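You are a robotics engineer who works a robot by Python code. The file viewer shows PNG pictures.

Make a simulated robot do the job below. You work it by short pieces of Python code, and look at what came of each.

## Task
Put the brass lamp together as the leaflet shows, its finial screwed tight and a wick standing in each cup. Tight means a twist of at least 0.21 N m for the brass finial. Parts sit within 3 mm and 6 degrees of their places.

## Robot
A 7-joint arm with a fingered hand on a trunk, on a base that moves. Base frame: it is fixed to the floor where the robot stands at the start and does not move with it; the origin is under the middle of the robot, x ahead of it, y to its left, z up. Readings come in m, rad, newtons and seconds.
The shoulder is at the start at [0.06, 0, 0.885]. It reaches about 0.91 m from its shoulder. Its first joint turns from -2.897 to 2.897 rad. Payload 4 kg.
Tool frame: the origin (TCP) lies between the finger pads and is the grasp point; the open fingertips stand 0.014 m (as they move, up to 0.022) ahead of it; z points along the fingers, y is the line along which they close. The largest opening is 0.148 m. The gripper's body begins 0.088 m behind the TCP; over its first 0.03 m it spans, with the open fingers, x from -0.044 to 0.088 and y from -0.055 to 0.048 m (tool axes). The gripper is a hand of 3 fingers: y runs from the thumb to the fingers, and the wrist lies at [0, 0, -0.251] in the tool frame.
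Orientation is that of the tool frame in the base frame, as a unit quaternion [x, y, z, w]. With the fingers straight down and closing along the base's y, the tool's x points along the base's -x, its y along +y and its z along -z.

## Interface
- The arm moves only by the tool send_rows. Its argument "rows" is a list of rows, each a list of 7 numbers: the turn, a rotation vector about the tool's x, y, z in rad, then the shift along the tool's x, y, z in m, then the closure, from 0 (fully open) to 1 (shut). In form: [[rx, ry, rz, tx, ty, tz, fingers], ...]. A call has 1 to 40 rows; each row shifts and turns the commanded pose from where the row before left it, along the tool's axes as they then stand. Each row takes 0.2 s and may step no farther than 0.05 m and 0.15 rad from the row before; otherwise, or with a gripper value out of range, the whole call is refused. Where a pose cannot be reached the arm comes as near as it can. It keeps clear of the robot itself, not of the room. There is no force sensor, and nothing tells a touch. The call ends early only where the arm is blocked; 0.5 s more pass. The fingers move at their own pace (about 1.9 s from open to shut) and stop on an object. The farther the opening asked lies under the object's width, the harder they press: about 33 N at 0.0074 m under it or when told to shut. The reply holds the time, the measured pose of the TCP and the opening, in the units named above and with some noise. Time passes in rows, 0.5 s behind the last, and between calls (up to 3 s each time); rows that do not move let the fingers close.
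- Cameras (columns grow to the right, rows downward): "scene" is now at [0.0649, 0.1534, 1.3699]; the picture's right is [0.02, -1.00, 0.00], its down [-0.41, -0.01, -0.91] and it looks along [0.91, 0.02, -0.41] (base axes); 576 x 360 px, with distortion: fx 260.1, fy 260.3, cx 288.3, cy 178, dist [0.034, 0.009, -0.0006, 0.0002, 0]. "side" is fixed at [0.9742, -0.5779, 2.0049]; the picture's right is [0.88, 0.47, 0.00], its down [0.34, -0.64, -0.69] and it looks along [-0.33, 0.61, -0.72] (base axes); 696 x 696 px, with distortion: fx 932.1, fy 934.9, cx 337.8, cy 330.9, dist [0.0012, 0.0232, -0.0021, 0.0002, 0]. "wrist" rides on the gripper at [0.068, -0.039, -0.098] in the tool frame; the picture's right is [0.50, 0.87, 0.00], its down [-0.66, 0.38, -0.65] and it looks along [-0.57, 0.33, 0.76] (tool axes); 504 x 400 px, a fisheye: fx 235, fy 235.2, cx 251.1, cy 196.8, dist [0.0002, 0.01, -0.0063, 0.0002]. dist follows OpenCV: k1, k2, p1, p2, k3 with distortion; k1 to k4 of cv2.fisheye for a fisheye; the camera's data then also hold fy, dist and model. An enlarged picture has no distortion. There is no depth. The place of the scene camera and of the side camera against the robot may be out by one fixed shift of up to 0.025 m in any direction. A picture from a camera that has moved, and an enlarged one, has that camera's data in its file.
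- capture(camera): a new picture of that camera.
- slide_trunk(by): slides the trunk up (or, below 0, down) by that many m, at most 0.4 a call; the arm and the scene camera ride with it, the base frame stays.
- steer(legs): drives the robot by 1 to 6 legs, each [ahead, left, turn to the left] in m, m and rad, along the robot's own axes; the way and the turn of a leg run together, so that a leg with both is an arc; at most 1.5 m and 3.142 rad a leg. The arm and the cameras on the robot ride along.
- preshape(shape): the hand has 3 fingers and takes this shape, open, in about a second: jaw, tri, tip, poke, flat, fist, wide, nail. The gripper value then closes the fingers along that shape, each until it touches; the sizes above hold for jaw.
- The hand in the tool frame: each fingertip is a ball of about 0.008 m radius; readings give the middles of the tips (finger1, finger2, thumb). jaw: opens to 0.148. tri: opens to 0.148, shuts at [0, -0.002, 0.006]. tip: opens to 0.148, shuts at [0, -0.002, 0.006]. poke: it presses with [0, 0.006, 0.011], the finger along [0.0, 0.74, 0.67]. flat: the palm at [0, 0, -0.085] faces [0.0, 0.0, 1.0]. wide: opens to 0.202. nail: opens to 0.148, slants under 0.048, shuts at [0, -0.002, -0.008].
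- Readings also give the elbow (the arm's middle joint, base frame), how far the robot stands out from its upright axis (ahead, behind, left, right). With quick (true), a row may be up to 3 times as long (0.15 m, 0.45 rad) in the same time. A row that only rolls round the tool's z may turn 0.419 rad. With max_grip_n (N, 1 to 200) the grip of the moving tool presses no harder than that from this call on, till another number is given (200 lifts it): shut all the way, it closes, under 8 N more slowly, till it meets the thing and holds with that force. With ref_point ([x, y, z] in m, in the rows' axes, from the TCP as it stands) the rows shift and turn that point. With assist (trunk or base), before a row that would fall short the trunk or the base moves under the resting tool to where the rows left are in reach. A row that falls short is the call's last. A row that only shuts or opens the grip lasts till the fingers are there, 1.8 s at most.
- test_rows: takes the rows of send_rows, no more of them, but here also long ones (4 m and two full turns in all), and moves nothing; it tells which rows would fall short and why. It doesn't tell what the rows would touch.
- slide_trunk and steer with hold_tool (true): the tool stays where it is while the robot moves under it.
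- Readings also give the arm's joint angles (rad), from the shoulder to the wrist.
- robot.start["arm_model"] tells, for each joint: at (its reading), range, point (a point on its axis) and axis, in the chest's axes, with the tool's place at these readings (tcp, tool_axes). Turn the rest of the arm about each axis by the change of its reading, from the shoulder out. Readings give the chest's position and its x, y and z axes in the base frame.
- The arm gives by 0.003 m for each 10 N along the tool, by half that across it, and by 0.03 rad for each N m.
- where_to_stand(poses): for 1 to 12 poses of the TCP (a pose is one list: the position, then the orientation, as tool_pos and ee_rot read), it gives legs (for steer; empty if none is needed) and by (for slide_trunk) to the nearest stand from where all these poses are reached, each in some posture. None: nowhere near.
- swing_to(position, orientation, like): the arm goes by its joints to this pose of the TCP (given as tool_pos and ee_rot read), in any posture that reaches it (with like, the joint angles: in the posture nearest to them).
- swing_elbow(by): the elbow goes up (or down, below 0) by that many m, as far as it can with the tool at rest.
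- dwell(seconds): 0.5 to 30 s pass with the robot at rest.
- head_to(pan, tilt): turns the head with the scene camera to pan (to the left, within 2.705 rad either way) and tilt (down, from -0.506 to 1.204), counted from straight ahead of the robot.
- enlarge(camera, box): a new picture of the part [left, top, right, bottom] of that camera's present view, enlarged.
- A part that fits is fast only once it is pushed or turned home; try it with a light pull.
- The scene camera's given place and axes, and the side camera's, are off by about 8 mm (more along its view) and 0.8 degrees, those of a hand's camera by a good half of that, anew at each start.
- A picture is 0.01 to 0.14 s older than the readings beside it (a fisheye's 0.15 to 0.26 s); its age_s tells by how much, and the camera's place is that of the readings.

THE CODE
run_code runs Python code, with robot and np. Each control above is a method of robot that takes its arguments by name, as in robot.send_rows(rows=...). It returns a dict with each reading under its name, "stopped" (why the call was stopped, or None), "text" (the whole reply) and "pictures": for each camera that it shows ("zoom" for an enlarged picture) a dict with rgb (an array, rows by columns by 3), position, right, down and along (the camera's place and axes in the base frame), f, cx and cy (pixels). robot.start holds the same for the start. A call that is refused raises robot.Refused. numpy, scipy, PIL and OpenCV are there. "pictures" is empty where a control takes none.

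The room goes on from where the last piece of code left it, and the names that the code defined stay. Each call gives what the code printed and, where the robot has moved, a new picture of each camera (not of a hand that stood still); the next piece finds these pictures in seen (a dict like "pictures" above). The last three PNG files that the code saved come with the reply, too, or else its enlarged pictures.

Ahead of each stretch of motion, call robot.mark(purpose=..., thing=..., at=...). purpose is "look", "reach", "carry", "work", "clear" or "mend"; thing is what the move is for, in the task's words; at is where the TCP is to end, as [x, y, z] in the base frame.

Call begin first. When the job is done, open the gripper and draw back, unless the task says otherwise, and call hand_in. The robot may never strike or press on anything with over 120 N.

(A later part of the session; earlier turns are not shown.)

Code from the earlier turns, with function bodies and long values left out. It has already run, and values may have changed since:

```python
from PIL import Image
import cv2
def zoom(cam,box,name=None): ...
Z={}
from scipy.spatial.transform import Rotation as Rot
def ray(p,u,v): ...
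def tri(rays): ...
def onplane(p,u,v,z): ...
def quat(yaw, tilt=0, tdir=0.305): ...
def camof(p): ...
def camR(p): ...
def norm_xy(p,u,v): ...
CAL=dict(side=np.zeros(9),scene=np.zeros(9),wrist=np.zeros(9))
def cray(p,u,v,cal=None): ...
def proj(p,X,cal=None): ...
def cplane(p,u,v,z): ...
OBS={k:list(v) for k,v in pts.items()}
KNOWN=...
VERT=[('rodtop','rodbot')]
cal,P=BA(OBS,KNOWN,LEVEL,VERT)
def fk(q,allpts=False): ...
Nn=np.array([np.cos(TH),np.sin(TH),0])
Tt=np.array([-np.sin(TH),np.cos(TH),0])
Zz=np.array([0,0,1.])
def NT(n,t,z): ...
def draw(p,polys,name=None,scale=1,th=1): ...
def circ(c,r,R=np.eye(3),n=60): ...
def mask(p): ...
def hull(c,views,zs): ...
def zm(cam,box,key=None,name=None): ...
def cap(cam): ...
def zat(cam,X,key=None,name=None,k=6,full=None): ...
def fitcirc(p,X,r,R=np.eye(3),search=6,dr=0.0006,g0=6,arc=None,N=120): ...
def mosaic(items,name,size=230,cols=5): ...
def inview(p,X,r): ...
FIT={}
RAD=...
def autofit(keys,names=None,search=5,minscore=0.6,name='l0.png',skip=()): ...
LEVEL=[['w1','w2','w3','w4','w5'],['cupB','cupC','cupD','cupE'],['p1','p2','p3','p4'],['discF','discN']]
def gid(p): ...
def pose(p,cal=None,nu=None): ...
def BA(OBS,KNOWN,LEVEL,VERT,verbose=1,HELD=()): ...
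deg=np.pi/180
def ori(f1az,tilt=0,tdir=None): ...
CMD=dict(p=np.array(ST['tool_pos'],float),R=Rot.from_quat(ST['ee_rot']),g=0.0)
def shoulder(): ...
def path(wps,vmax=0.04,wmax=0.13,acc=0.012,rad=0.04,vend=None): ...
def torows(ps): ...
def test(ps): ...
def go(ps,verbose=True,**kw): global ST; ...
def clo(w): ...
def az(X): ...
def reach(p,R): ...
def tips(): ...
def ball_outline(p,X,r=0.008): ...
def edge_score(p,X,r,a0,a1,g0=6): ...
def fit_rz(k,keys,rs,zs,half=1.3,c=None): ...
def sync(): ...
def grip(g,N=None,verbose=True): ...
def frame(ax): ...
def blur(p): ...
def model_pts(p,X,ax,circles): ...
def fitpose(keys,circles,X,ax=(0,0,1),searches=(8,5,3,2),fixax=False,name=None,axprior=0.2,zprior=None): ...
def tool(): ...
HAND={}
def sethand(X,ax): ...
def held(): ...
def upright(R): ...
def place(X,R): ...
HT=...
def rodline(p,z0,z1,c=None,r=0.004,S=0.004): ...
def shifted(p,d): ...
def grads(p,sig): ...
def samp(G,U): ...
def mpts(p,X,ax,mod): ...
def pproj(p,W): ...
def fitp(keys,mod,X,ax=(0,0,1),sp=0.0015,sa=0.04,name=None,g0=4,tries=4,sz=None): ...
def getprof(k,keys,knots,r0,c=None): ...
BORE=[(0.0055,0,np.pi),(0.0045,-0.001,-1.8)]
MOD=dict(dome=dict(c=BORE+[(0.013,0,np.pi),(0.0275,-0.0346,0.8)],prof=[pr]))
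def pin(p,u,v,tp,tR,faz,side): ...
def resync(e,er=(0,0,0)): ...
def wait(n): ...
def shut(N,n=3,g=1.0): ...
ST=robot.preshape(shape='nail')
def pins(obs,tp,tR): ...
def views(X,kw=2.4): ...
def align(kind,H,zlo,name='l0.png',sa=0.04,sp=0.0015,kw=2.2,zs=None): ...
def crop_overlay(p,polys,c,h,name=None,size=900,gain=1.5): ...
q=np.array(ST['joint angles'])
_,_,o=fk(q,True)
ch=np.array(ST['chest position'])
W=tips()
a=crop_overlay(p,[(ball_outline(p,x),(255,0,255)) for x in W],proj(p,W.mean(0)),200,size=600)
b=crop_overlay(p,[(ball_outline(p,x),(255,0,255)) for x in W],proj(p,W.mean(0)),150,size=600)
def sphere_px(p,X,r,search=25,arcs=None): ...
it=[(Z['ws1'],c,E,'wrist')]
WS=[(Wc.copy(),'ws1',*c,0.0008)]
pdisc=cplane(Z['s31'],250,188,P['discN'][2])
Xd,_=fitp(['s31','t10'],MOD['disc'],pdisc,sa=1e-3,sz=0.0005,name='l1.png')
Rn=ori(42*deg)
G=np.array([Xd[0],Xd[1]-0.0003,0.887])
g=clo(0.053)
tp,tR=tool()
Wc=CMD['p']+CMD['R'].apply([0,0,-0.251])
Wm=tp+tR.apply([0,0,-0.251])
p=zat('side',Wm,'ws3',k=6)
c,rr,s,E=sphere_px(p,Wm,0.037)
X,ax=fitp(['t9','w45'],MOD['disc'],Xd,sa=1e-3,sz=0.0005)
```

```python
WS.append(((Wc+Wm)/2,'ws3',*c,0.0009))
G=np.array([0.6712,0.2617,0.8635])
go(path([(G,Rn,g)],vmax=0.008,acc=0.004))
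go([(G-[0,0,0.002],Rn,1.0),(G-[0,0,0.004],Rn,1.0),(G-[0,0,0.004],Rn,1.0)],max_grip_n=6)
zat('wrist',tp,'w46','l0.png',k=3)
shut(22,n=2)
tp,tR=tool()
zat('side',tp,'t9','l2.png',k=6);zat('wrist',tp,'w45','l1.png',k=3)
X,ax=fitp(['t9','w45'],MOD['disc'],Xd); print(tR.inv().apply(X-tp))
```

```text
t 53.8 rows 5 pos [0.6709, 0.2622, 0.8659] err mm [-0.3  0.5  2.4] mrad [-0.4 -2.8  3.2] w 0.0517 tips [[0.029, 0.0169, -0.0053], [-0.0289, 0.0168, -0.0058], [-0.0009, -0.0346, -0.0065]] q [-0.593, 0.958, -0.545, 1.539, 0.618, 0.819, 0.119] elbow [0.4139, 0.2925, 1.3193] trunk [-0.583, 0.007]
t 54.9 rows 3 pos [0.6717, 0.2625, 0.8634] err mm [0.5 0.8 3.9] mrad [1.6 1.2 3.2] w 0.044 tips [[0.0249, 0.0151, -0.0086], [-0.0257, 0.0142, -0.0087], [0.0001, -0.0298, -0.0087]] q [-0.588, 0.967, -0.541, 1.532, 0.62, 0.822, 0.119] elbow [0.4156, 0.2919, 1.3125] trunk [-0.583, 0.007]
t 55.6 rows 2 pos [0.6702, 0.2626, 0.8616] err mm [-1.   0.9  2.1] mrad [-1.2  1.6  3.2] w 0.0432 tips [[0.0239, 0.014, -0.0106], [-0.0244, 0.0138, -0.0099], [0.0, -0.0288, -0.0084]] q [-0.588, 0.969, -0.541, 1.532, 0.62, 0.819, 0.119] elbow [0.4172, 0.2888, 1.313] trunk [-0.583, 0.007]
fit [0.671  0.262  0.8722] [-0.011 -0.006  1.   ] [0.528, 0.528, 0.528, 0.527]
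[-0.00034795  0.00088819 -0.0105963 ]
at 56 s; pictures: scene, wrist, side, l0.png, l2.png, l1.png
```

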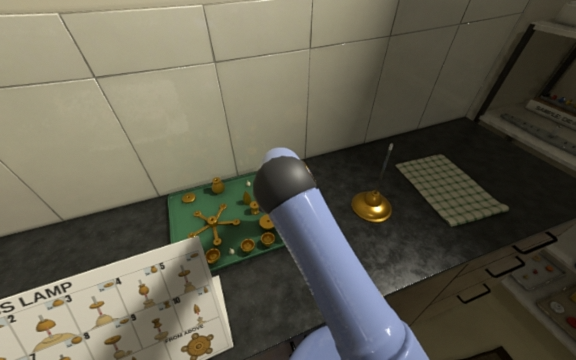

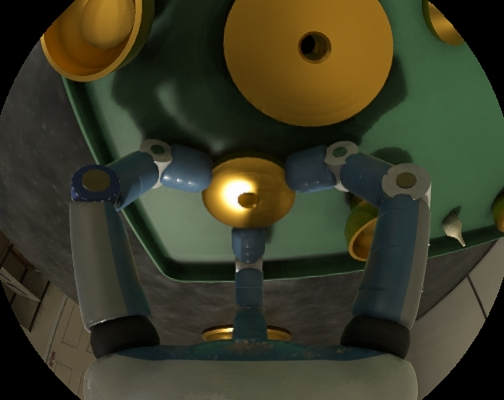

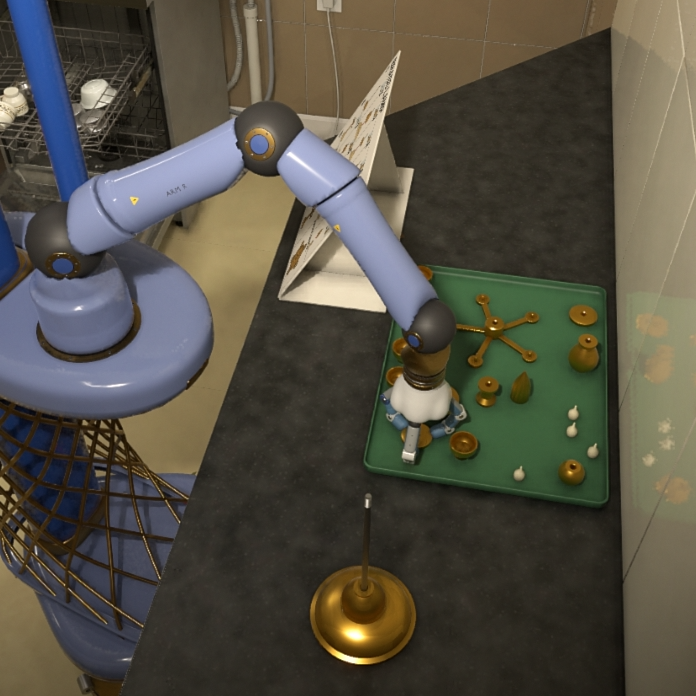

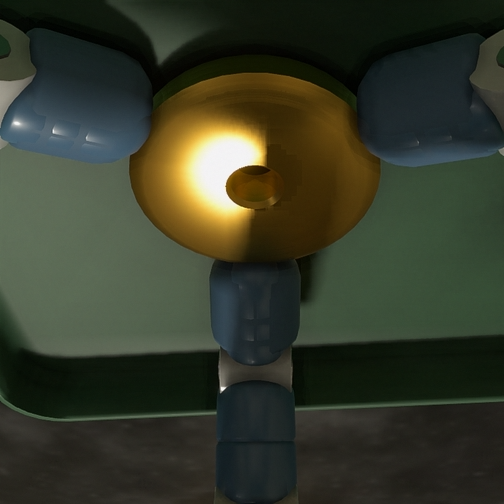

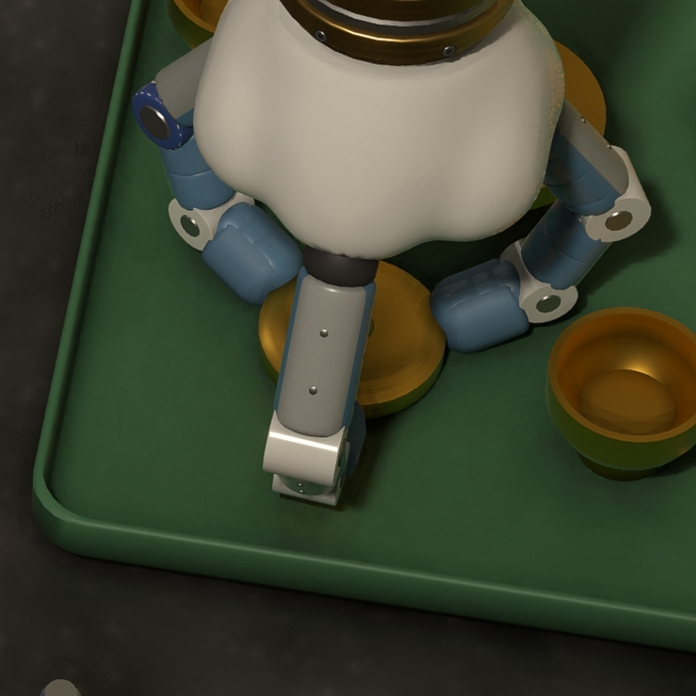

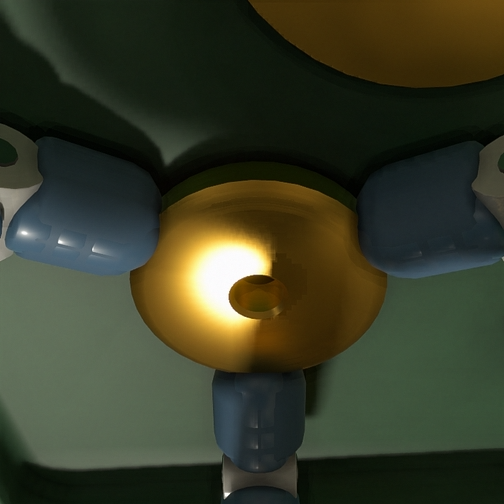

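```python
def wristonly(kind,X0,ax=(0,0,1),name=None):
    tp,tR=tool(); p=zat('wrist',X0,'vw',k=3); X,ax=fitp([p],MOD[kind],X0,ax,name=name,tries=2); print('in hand',tR.inv().apply(X-tp).round(4),tR.inv().apply(ax).round(3)); return X,ax
wristonly('disc',X)
robot.mark(purpose="carry", thing="first disc (step 3)", at=[0.728,-0.036,1.07])
go(path([(CMD['p']+[0,0,0.018],Rn,1.0)],vmax=0.006,acc=0.003)+[(CMD['p']+[0,0,0.018],Rn,1.0)]*2)
tp,tR=tool()
X,ax=wristonly('disc',tp+[0,0,0.010],name='l0.png')
```

```text
fit [0.6712 0.2617 0.8717] [-0.001  0.003  1.   ] [0.661, 0.661]
in hand [-0.0006  0.0012 -0.0101] [ 0.001 -0.002 -1.   ]
t 57.1 rows 7 pos [0.6713, 0.2622, 0.8768] err mm [ 0.1  0.5 -0.7] mrad [-1.2  1.6  3.2] w 0.0417 tips [[0.0239, 0.0129, -0.0104], [-0.0244, 0.0138, -0.0099], [0.0006, -0.0303, -0.0082]] q [-0.599, 0.937, -0.553, 1.539, 0.602, 0.84, 0.131] elbow [0.4105, 0.287, 1.3208] trunk [-0.583, 0.007]
fit [0.6702 0.2611 0.887 ] [-0.025  0.007  1.   ] [0.681, 0.681]
in hand [-0.0014 -0.0007 -0.0102] [-0.002 -0.028 -1.   ]
at 57 s; pictures: scene, wrist, side, l0.png
```

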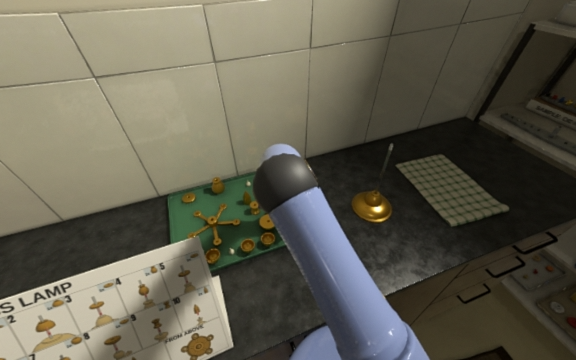

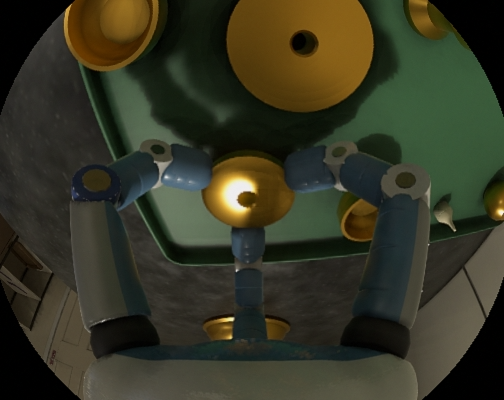

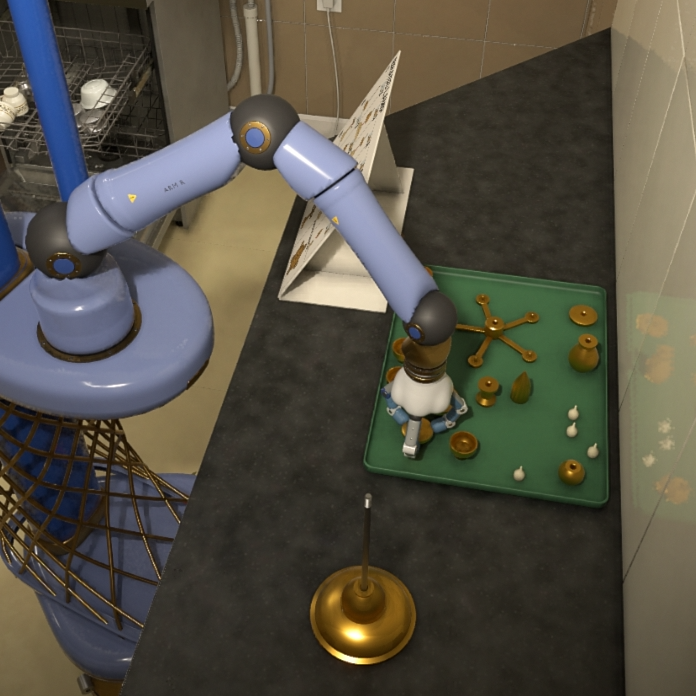

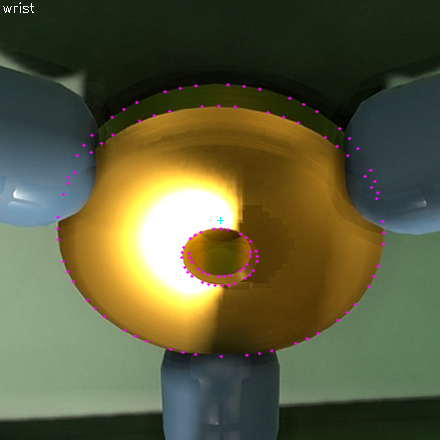

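```python
go(path([(CMD['p']+[0.002,-0.004,0.03],Rn,1.0)],vmax=0.008,acc=0.004))
tp,tR=tool()
X,ax=wristonly('disc',tp+[0,0,0.010],name='l0.png')
```

```text
t 58.6 rows 6 pos [0.6731, 0.2586, 0.9071] err mm [-0.1  0.9 -0.4] mrad [-1.2  1.6  3.2] w 0.0417 tips [[0.0239, 0.0129, -0.0104], [-0.0244, 0.0138, -0.0099], [0.0004, -0.0291, -0.0089]] q [-0.616, 0.894, -0.599, 1.538, 0.593, 0.897, 0.127] elbow [0.4001, 0.2888, 1.3371] trunk [-0.583, 0.007]
fit [0.6717 0.2555 0.9163] [-0.021  0.012  1.   ] [0.68, 0.68]
in hand [-0.0034 -0.0004 -0.0092] [ 0.003 -0.025 -1.   ]
at 59 s; pictures: scene, wrist, side, l0.png
```

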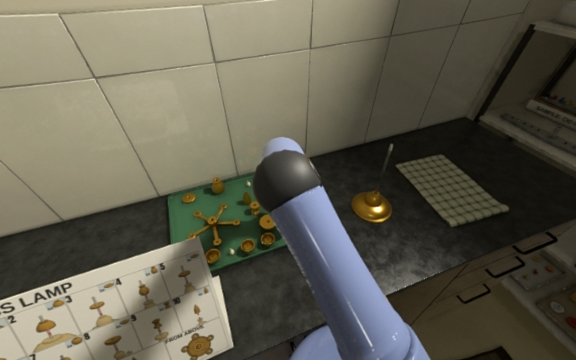

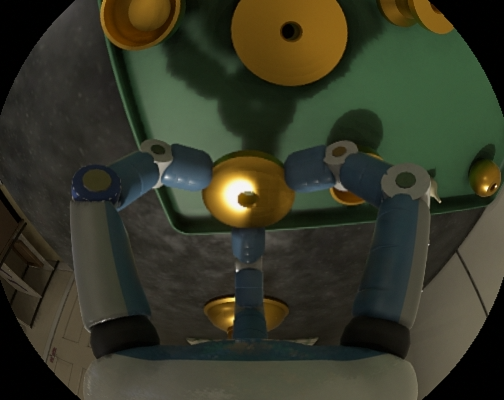

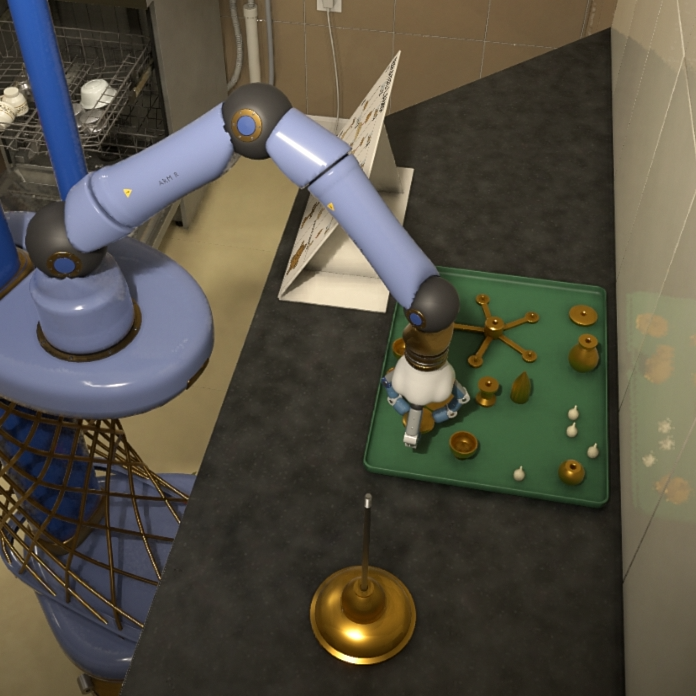

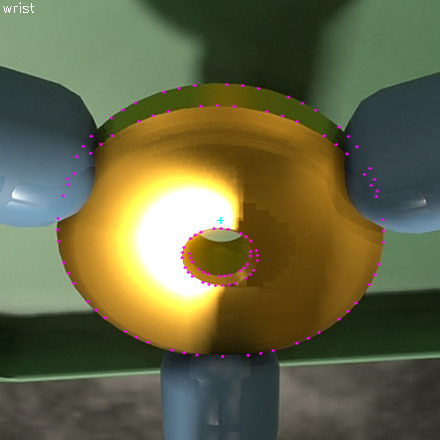

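```python
MT=np.array([0.068,-0.03925,-0.098]); _a=np.array([-0.5664,0.3270,0.7565]);_r=np.array([0.5,np.sqrt(3)/2,0]); MR=np.c_[_r,np.cross(_a,_r),_a]; MR=np.linalg.svd(MR)[0]@np.linalg.svd(MR)[2]
def toolest(p=None,usecmd=True):
    ps=[np.array(ST['tool_pos'],float)];Rs=[Rot.from_quat(ST['ee_rot'])]
    if p is not None:
        R=Rot.from_matrix(camR(p)@MR.T); Rs.append(R); ps.append(np.array(p['position'])-R.apply(MT))
    if usecmd: ps.append(CMD['p']+[0,0,-0.0005]);Rs.append(CMD['R'])
    return np.mean(ps,0),Rot.concatenate(Rs).mean()
def remount(p,T):
    q={k:v for k,v in p.items() if k!='_R'}; M=T[1].as_matrix()@MR; q.update(position=T[0]+T[1].apply(MT),right=M[:,0],down=M[:,1],along=M[:,2]); return q
def sethand(X,ax,T):
    HAND.update(h=T[1].inv().apply(X-T[0]),a=T[1].inv().apply(ax)); print('in hand',HAND['h'].round(4),HAND['a'].round(3))
def held(T=None):
    T=T or toolest(); return T[0]+T[1].apply(HAND['h']),T[1].apply(HAND['a'])
def inhand(kind,X0,ax=(0,0,1),side=True,name='l0.png',k=2.6,dz=0.0,usecmd=True,**kw):
    w=zat('wrist',X0-np.array([0,0,dz]),'vw',k=k); T=toolest(w,usecmd); ps=[remount(w,T)]
    if side: ps.insert(0,zat('side',X0-np.array([0,0,dz]),'vs',k=6))
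    X,ax=fitp(ps,MOD[kind],X0,ax,name=name,**kw); sethand(X,ax,T); return X,ax
def align(kind,H,zlo,name='l0.png',sa=0.04,sp=0.0015,kw=2.2,gap=0.048):
    Xh,axh=held(); s,w=views(Xh-axh*H*0.5,kw); T=toolest(w); w=remount(w,T)
    zb=Xh[2]-H; top=min(zb-gap,P['rodtop'][2]-0.022)
    b,l=rodline(w,zlo,top); off=b[2]+(b[2]-b[1])*min((zb-top)/(top-zlo),0.5)*0.5
    b2,l2=rodline(s,top-0.03,top+0.005,S=0.002)
    print('rod in wrist',np.round(np.array(b)*[1,1e3,1e3],2),'in side',np.round(np.array(b2)*[1,1e3,1e3],2))
    X,ax=fitp([s,shifted(w,-l*off)],MOD[kind],Xh,axh,name=name,sa=sa,sp=sp)
    d=P['rodtop']-(X-ax*H); print('rod top - bore mouth, mm',(d*1e3).round(1),' pred',Xh.round(4)); sethand(X,ax,T); return X,ax,d
X,ax=inhand('disc',tp+[0,0,0.010],side=False,name=None)
p1,R1=place(P['rodtop']+[0,0,HT['disc']+0.010],ori(-5*deg))
p0=CMD['p'].copy()
ps=path([(p0+[0,-0.005,0.07],Rn,1.0,0.022),(np.array([0.705,0.09,p1[2]]),ori(10*deg),1.0),(p1,R1,1.0)],vmax=0.032,acc=0.006,rad=0.06)
go(ps)
X,ax,d=align('disc',HT['disc'],0.95)
```

```text
fit [0.672  0.2567 0.9156] [-0.019  0.008  1.   ] [0.693, 0.693, 0.693, 0.693]
in hand [-0.0012 -0.0006 -0.0082] [ 0.001 -0.021 -1.   ]
t 62.8 rows 19 pos [0.7291, -0.0381, 1.1525] err mm [-0.2 -2.5  0.2] mrad [2.8 4.9 3.2] w 0.0413 tips [[0.0248, 0.0126, -0.009], [-0.0245, 0.0127, -0.0091], [0.0004, -0.0291, -0.0089]] q [0.101, 0.958, -0.78, 0.572, 0.634, 1.761, 0.637] elbow [0.4486, 0.0896, 1.3207] trunk [-0.583, 0.007]
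rod in wrist [ 0.78  0.1  -0.2 ] in side [ 0.47 -0.15 -0.15]
fit [ 0.7297 -0.0369  1.1618] [ 0.007 -0.045  0.999] [0.64, 0.64, 0.64, 0.64]
rod top - bore mouth, mm [ -1.7   0.7 -11.3]  pred [ 0.7279 -0.037   1.1604]
in hand [ 0.0003 -0.0004 -0.0092] [-0.014  0.021 -1.   ]
at 63 s; pictures: scene, wrist, side, l0.png
```

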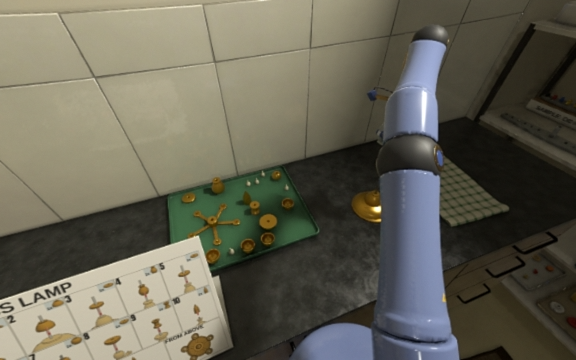

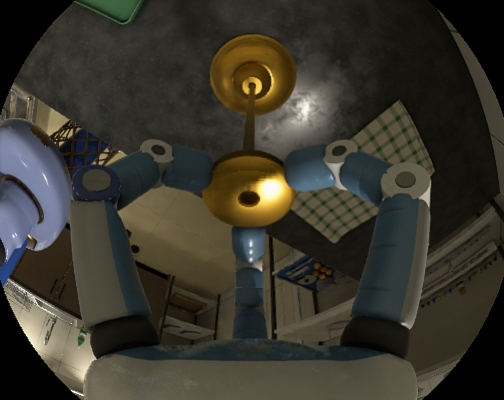

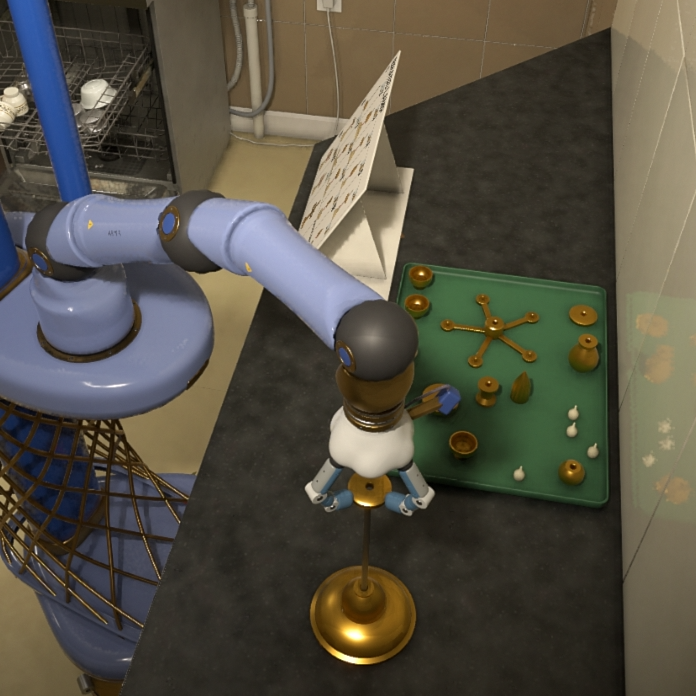

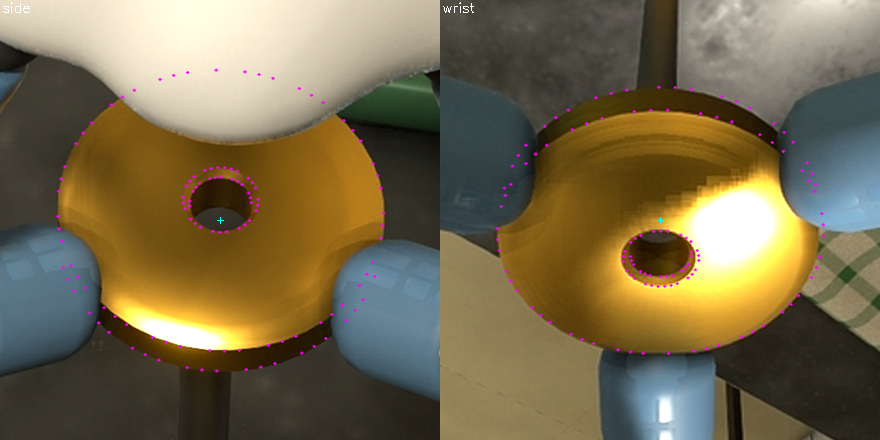

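```python
def correct(X,ax,H,frac=1.0):
    "commanded pose that puts the bore's mouth on the rod's axis, at the height of the rod's top"
    m=X-ax*H; c=np.cross(ax,Zz); Q=Rot.from_rotvec(c*frac)
    return P['rodtop']+Q.apply(CMD['p']-m),Q*CMD['R']
def enter(X,ax,H,frac=1.0,depth=0.008):
    p,R=correct(X,ax,H,frac); g=CMD['g']
    go(path([(p+[0,0,0.005],R,g),(p-[0,0,depth],R,g,0.004)],vmax=0.006,acc=0.004,rad=0.002))
enter(X,ax,HT['disc'],0.6,0.012)
X,ax,d=align('disc',HT['disc'],0.95)
```

```text
t 64.5 rows 7 pos [0.7273, -0.035, 1.1299] err mm [-0.3 -0.1  0.9] mrad [-2.9  0.   3.2] w 0.0415 tips [[0.0256, 0.0137, -0.009], [-0.0245, 0.0127, -0.0091], [0.0004, -0.0291, -0.0089]] q [-0.014, 0.918, -0.857, 0.792, 0.635, 1.623, 0.576] elbow [0.4439, 0.1181, 1.3331] trunk [-0.583, 0.007]
rod in wrist [ 0.79 -0.8  -0.8 ] in side [ 0.4  0.1 -0.2]
fit [ 0.7276 -0.0345  1.139 ] [-0.014 -0.009  1.   ] [0.651, 0.651, 0.651, 0.651]
rod top - bore mouth, mm [ 0.2 -1.3 11.5]  pred [ 0.7276 -0.0343  1.1385]
in hand [ 0.0002 -0.0002 -0.0095] [-0.024  0.011 -1.   ]
at 64 s; pictures: scene, wrist, side, l0.png
```

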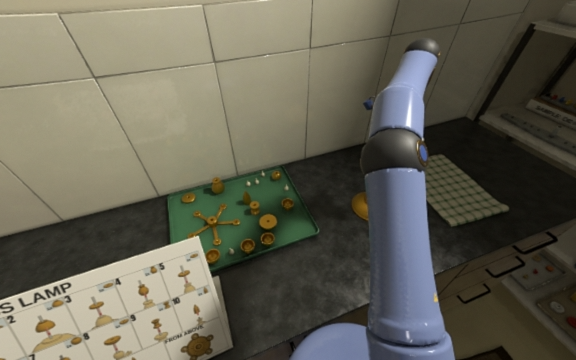

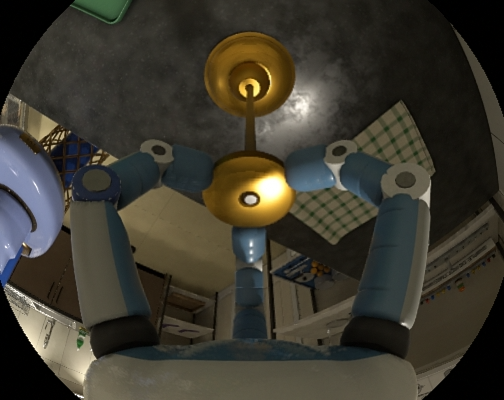

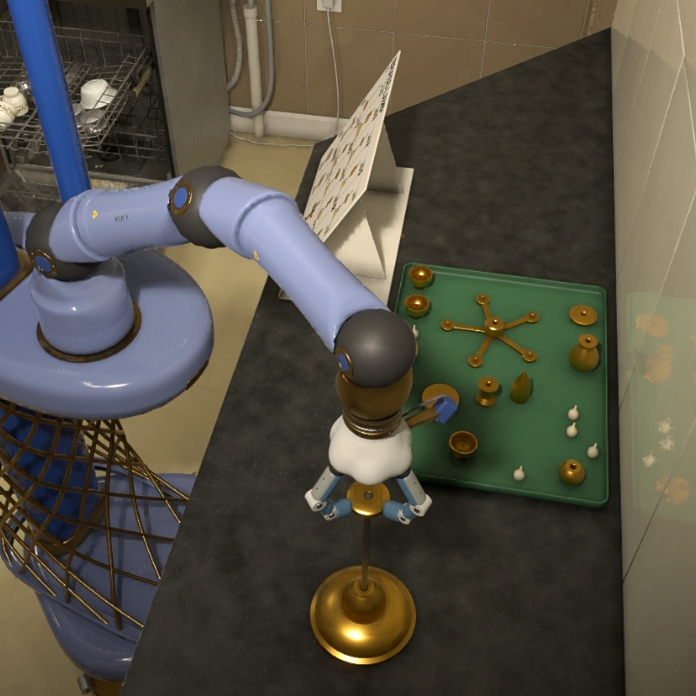

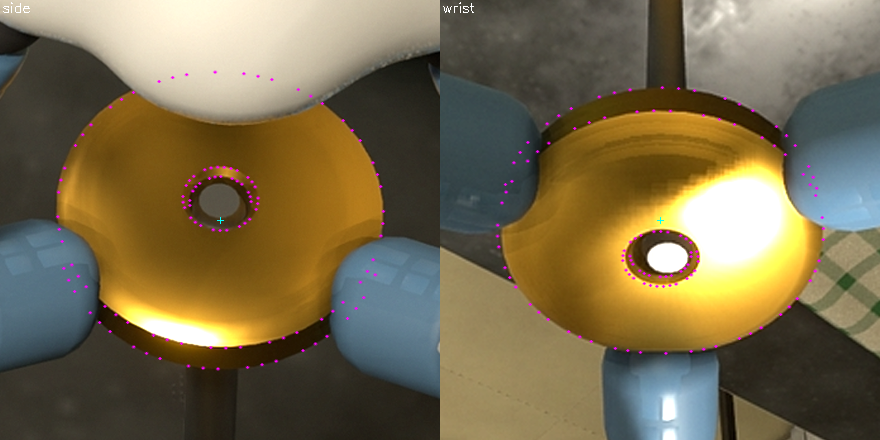

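```python
tp,tR=toolest(); dz=(P['rodtop'][2]-0.077)-tp[2]
go(path([(CMD['p']+[0.0002,-0.0007,dz],CMD['R'],1.0)],vmax=0.018,acc=0.005))
robot.mark(purpose="clear", thing="first disc (step 3)", at=[0.728,-0.035,1.10])
ST=robot.preshape(shape='jaw'); CMD['g']=0.0; print(ST['tool_pos'],ST['width'])
def addsphere(key):
    w=cap('wrist'); T=toolest(w); Wc=T[0]+T[1].apply([0,0,-0.251]); p=zat('side',Wc,key,k=5.5); c,rr,s,E=sphere_px(p,Wc,0.037,search=18)
    print('sphere',(c-proj(p,Wc)).round(1),round(rr,4),round(s,2)); return (Wc,key,*c,0.0007),(p,c,E,key)
o,it=addsphere('ws4'); WS.append(o); mosaic([it],'l1.png',size=400,cols=1)
zat('side',P['rodbot']+[0,0,0.05],'t6','l0.png',k=4);
KN2=[k[:4]+(0.005,) for k in KNOWN]+WS
cal,P_=BA(OBS,KN2,LEVEL,VERT,verbose=0)
print({k:(v*1e3).round(1).tolist() for k,v in cal.items()}); print({k:((P_[k]-P[k])*1e3).round(1).tolist() for k in ['dome','rodtop','rodbot','discN','vase','discF','cupB']})
for X,a,u,v,_ in WS: print(a,(proj(Z[a],X,cal)-[u,v]).round(1))
```

```text
t 66.3 rows 7 pos [0.728, -0.0349, 1.0618] err mm [ 0.2  0.7 -1.4] mrad [-2.9  0.   3.2] w 0.0409 tips [[0.0246, 0.0143, -0.0088], [-0.0251, 0.0129, -0.0091], [0.0004, -0.0291, -0.0089]] q [-0.063, 0.942, -0.831, 0.983, 0.637, 1.438, 0.531] elbow [0.4485, 0.1372, 1.3269] trunk [-0.583, 0.007]
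[0.7281, -0.0348, 1.0623] 0.1435
sphere [-0.5  4. ] 0.0373 0.52
{'side': [-1.4, 3.8, 2.3, 0.0, -3.2, -0.1, -3.9, 8.0, 9.6], 'scene': [32.0, -10.5, 1.6, -3.3, -0.2, -2.6, -5.2, 14.2, 8.6], 'wrist': [-3.6, 1.3, 2.0, 0.4, -0.3, 0.3, -0.0, -0.0, -0.0]}
{'dome': [-0.2, 0.8, 0.9], 'rodtop': [-0.2, 0.1, 1.3], 'rodbot': [-0.2, 0.2, 0.9], 'discN': [-0.4, 0.6, 0.9], 'vase': [-0.2, 1.1, 1.0], 'discF': [-0.3, 1.3, 0.9], 'cupB': [-0.7, 1.0, 0.9]}
ws1 [-1.  -3.4]
ws3 [-2.1 -0.1]
ws4 [1.1 2.6]
at 67 s; pictures: scene, wrist, side, l1.png, l0.png
```

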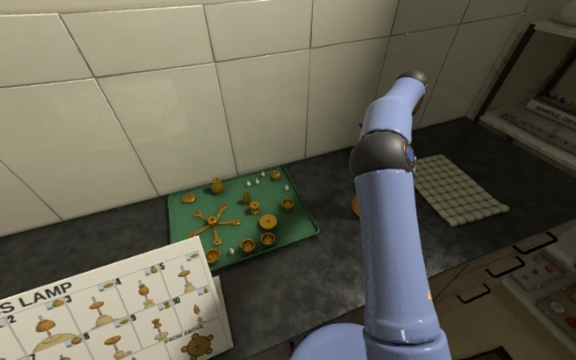

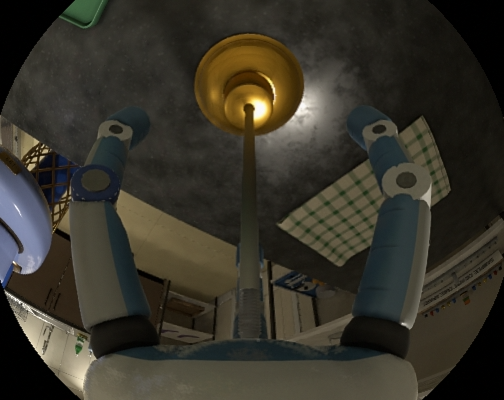

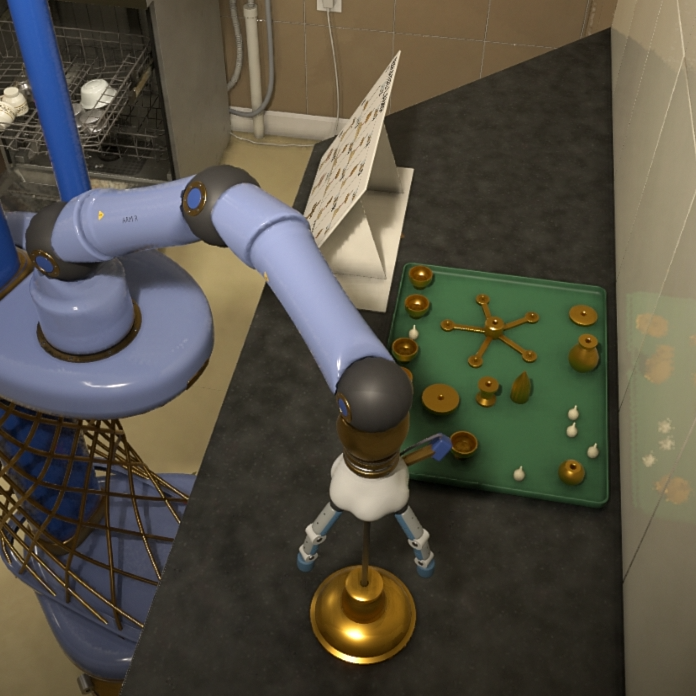

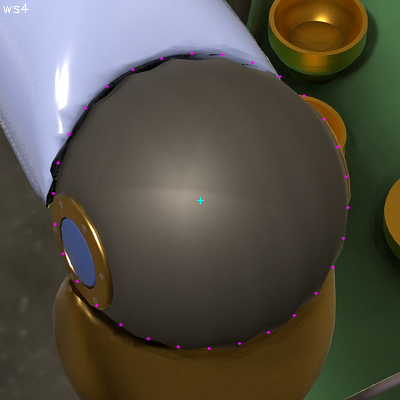

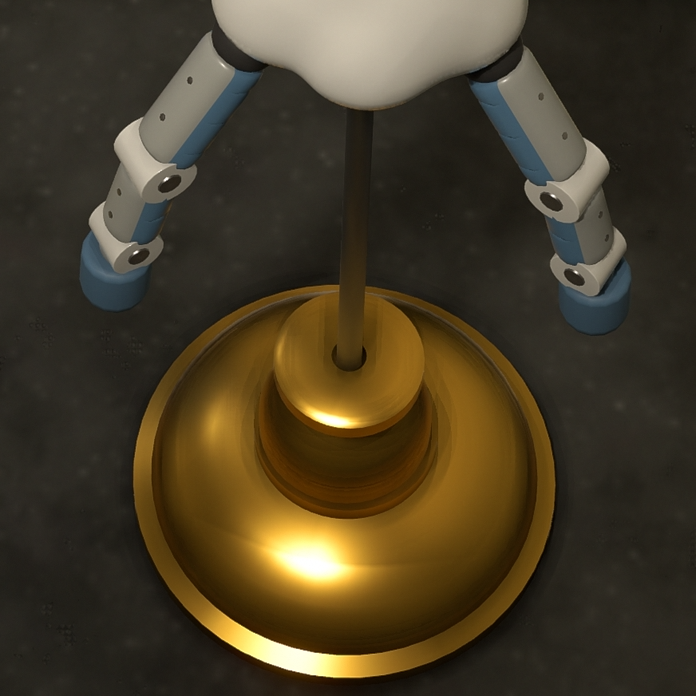

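```python
CAL.update(cal); P.update(P_); ZF=0.8632; ZC=0.860
P['cupA']=cplane(Z['e'],*FIT[('cupA','e')][0],P['cupB'][2]);P['p5']=cplane(Z['d'],318,66,P['p1'][2])
pv=getprof('vase',['a','s1','w1','w11','s10'],[-0.014,-0.020,-0.027,-0.033,-0.039,-0.045,-0.051,-0.056],[0.012,0.0155,0.0195,0.0225,0.0237,0.0228,0.0195,0.015])
pb=getprof('ball',['c','s2','w1','w2','s20'],[-0.002,-0.006,-0.011,-0.0152,-0.020,-0.025],[0.013,0.016,0.0182,0.0188,0.018,0.0155])
pf=getprof('fin',['d','s1','s2','w1','w37'],[-0.001,-0.010,-0.020,-0.030,-0.040,-0.050,-0.058],[0.0015,0.0055,0.0095,0.012,0.0135,0.0135,0.013])
pw=getprof('w4',['c','s2','w1','w30'],[-0.001,-0.007,-0.010,-0.014,-0.018,-0.022,-0.026],[0.0012,0.002,0.0035,0.0065,0.008,0.008,0.007])
MOD['vase']=dict(c=BORE+[(0.015,0,np.pi)],prof=[pv])
MOD['ball']=dict(c=BORE+[(0.011,0,np.pi)],prof=[pb])
MOD['fin']=dict(c=[(0.0012,0,np.pi),(0.013,-0.0622,1.2)],prof=[pf])
MOD['wick']=dict(c=[(0.0012,0,np.pi)],prof=[pw])
fitp(['a','s1','w11'],MOD['vase'],P['vase'],name='l0.png',tries=1);fitp(['d','s1','w37'],MOD['fin'],P['fin'],name='l1.png',tries=1);fitp(['c','s2','w30'],MOD['wick'],P['w4'],name='l2.png',tries=1);
```

```text
vase [14.2 16.9 20.6 23.5 23.9 23.6 21.4 14.1] 0.58
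ball [13.  17.1 18.8 18.8 18.8 16.4] 0.61
fin [ 1.4  5.2  9.9 13.3 14.2 14.5 14.7] 0.54
w4 [0.7 2.  3.  5.6 8.4 7.6 7.2] 0.72
fit [0.8488 0.5247 0.9238] [-0.005  0.005  1.   ] [0.732]
fit [0.7819 0.4147 0.9253] [-0.005  0.004  1.   ] [0.59]
fit [0.8353 0.2656 0.8922] [ 0.008 -0.015  1.   ] [0.794]
at 67 s; pictures: l0.png, l1.png, l2.png
```

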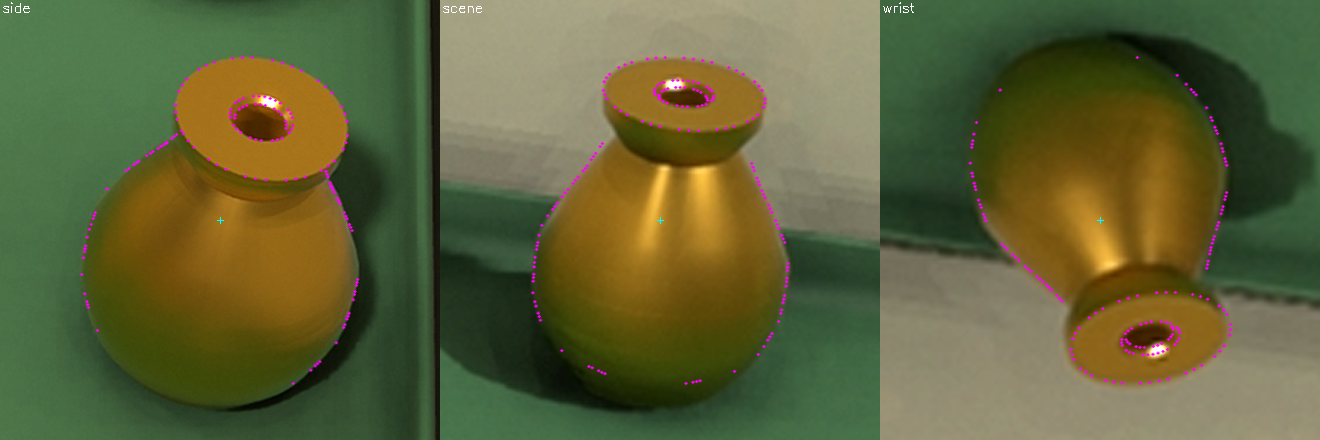

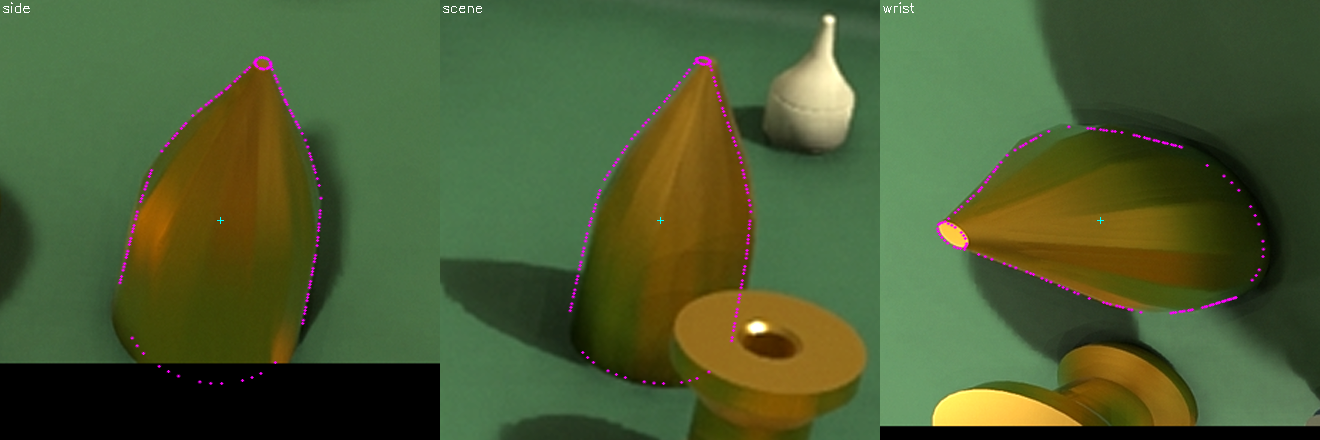

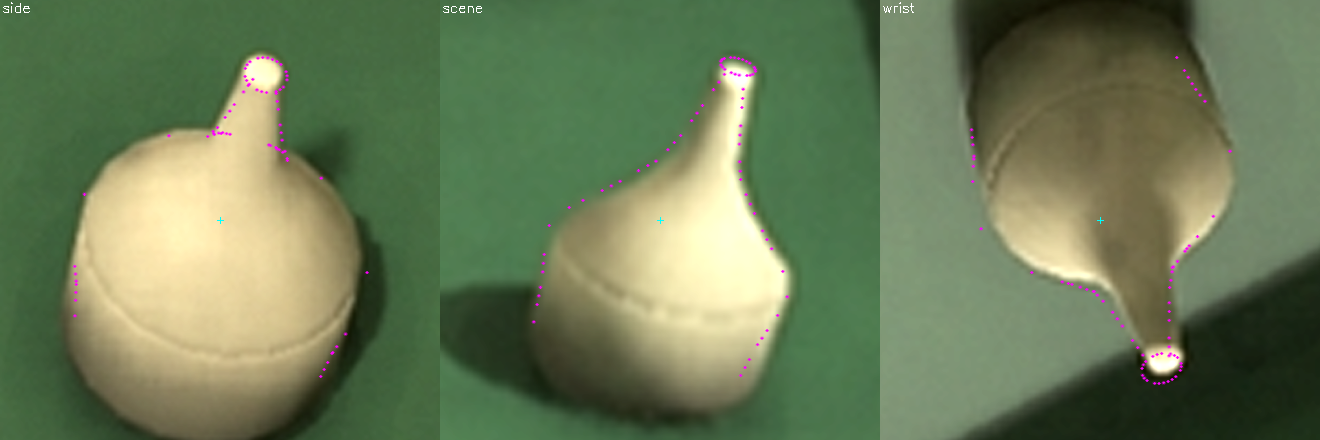

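```python
_mp_old=mpts
def hullpts(p,X,ax,run,skip=(True,False),N=70):
    run=np.array(run);a=np.linspace(0,2*np.pi,72,endpoint=False);F=frame(ax)
    L=np.stack([np.c_[r*np.cos(a),r*np.sin(a),z+0*a] for r,z in run]).reshape(-1,3);ring=np.repeat(np.arange(len(run)),72)
    U=pproj(p,X+L@F.T);h=cv2.convexHull(U.astype(np.float32),returnPoints=False).ravel();h2=np.roll(h,-1)
    d=np.linalg.norm(U[h2]-U[h],axis=1);keep=np.ones(len(h),bool)
    if skip[0]: keep&=~((ring[h]==0)&(ring[h2]==0))
    if skip[1]: keep&=~((ring[h]==len(run)-1)&(ring[h2]==len(run)-1))
    h,h2,d=h[keep],h2[keep],d[keep];S=np.r_[0,np.cumsum(d)];s=(np.arange(N)+.5)/N*S[-1];i=np.searchsorted(S,s)-1;w=((s-S[i])/d[i])[:,None]
    T=L[h2[i]]-L[h[i]];return L[h[i]]*(1-w)+L[h2[i]]*w,T/np.linalg.norm(T,axis=1)[:,None]
def mpts(p,X,ax,mod):
    o=[_mp_old(p,X,ax,dict(c=mod['c']))] if mod['c'] else []
    for run in mod.get('prof',[]): o.append(hullpts(p,X,ax,run,mod.get('skip',(True,False)),mod.get('N',70)))
    return np.vstack([a for a,b in o]),np.vstack([b for a,b in o])
def getprof(k,keys,knots,r0,c=None,free=0.002,skip=(True,False)):
    X=P[k] if c is None else c; knots=np.array(knots); r=np.array(r0,float); rng=np.random.default_rng(1)
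    def sc(r,sig):
        t=0
        for key in keys:
            p=Z[key];M,T=hullpts(p,X,Zz,np.c_[r,knots],skip,120);W=X+M;E=pproj(p,W);tt=pproj(p,W+1e-4*T)-E;tt/=np.linalg.norm(tt,axis=-1,keepdims=True)
            G=samp(grads(p,sig),E);g=np.linalg.norm(G[...,:3]*tt[...,1:]-G[...,3:]*tt[...,:1],axis=-1);t+=(g/(g+4)).mean()
        return t/len(keys)-2e3*((r-r0)**2).mean()
    sd=np.full(len(r),free/2)
    for it in range(22):
        C=r+rng.normal(size=(70,len(r)))*sd;v=np.array([sc(c,2.0 if it<8 else 1.0) for c in C]);E=C[np.argsort(-v)[:12]];sd=0.5*sd+0.5*E.std(0);r=E.mean(0)
    print(k,(r*1e3).round(1),round(sc(r,0.9),2)); return np.c_[r,knots]
pv=getprof('vase',['a','s1','w1','w11','s10'],[-0.012,-0.024,-0.032,-0.039,-0.046,-0.053,-0.060],[0.011,0.0185,0.0225,0.024,0.0232,0.020,0.014])
pb=getprof('ball',['c','s2','w1','w2','s20'],[0,-0.005,-0.010,-0.0152,-0.0204,-0.0254,-0.0304],[0.011,0.016,0.0183,0.019,0.0183,0.016,0.011])
pf=getprof('fin',['a','c','d','s1','w37'],[0,-0.022,-0.033,-0.045,-0.0622],[0.0015,0.012,0.0143,0.0147,0.0147])
pw=getprof('w4',['c','s2','w1','w30'],[-0.0105,-0.014,-0.0175,-0.025,-0.0282],[0.003,0.0062,0.008,0.008,0.0065],free=0.001)
MOD['vase']=dict(c=BORE+[(0.015,0,np.pi)],prof=[pv]);MOD['ball']=dict(c=BORE+[(0.011,0,np.pi)],prof=[pb]);MOD['fin']=dict(c=[(0.0015,0,np.pi)],prof=[pf],N=120)
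MOD['wick']=dict(c=[(0.001,0,np.pi),(0.008,-0.0175,1.5)],prof=[pw])
fitp(['a','s1','w11'],MOD['vase'],P['vase'],name='l0.png',tries=1);fitp(['a','s1','w37'],MOD['fin'],P['fin'],name='l1.png',tries=1);fitp(['c','s2','w30'],MOD['wick'],P['w4'],name='l2.png',tries=1,sp=0.0007);
```

```text
vase [13.  18.5 22.9 24.  23.2 20.7 16. ] 0.63
ball [10.3 16.4 18.6 19.  18.4 15.9 13.8] 0.66
fin [ 0.9 10.7 14.  14.5 14.9] 0.51
w4 [3.3 5.6 8.  7.6 3.3] 0.74
fit [0.8488 0.5245 0.9239] [-0.006  0.003  1.   ] [0.727]
fit [0.782  0.4147 0.9253] [0.004 0.001 1.   ] [0.542]
fit [0.8352 0.2661 0.8917] [0.001 0.021 1.   ] [0.747]
at 67 s; pictures: l0.png, l1.png, l2.png
```

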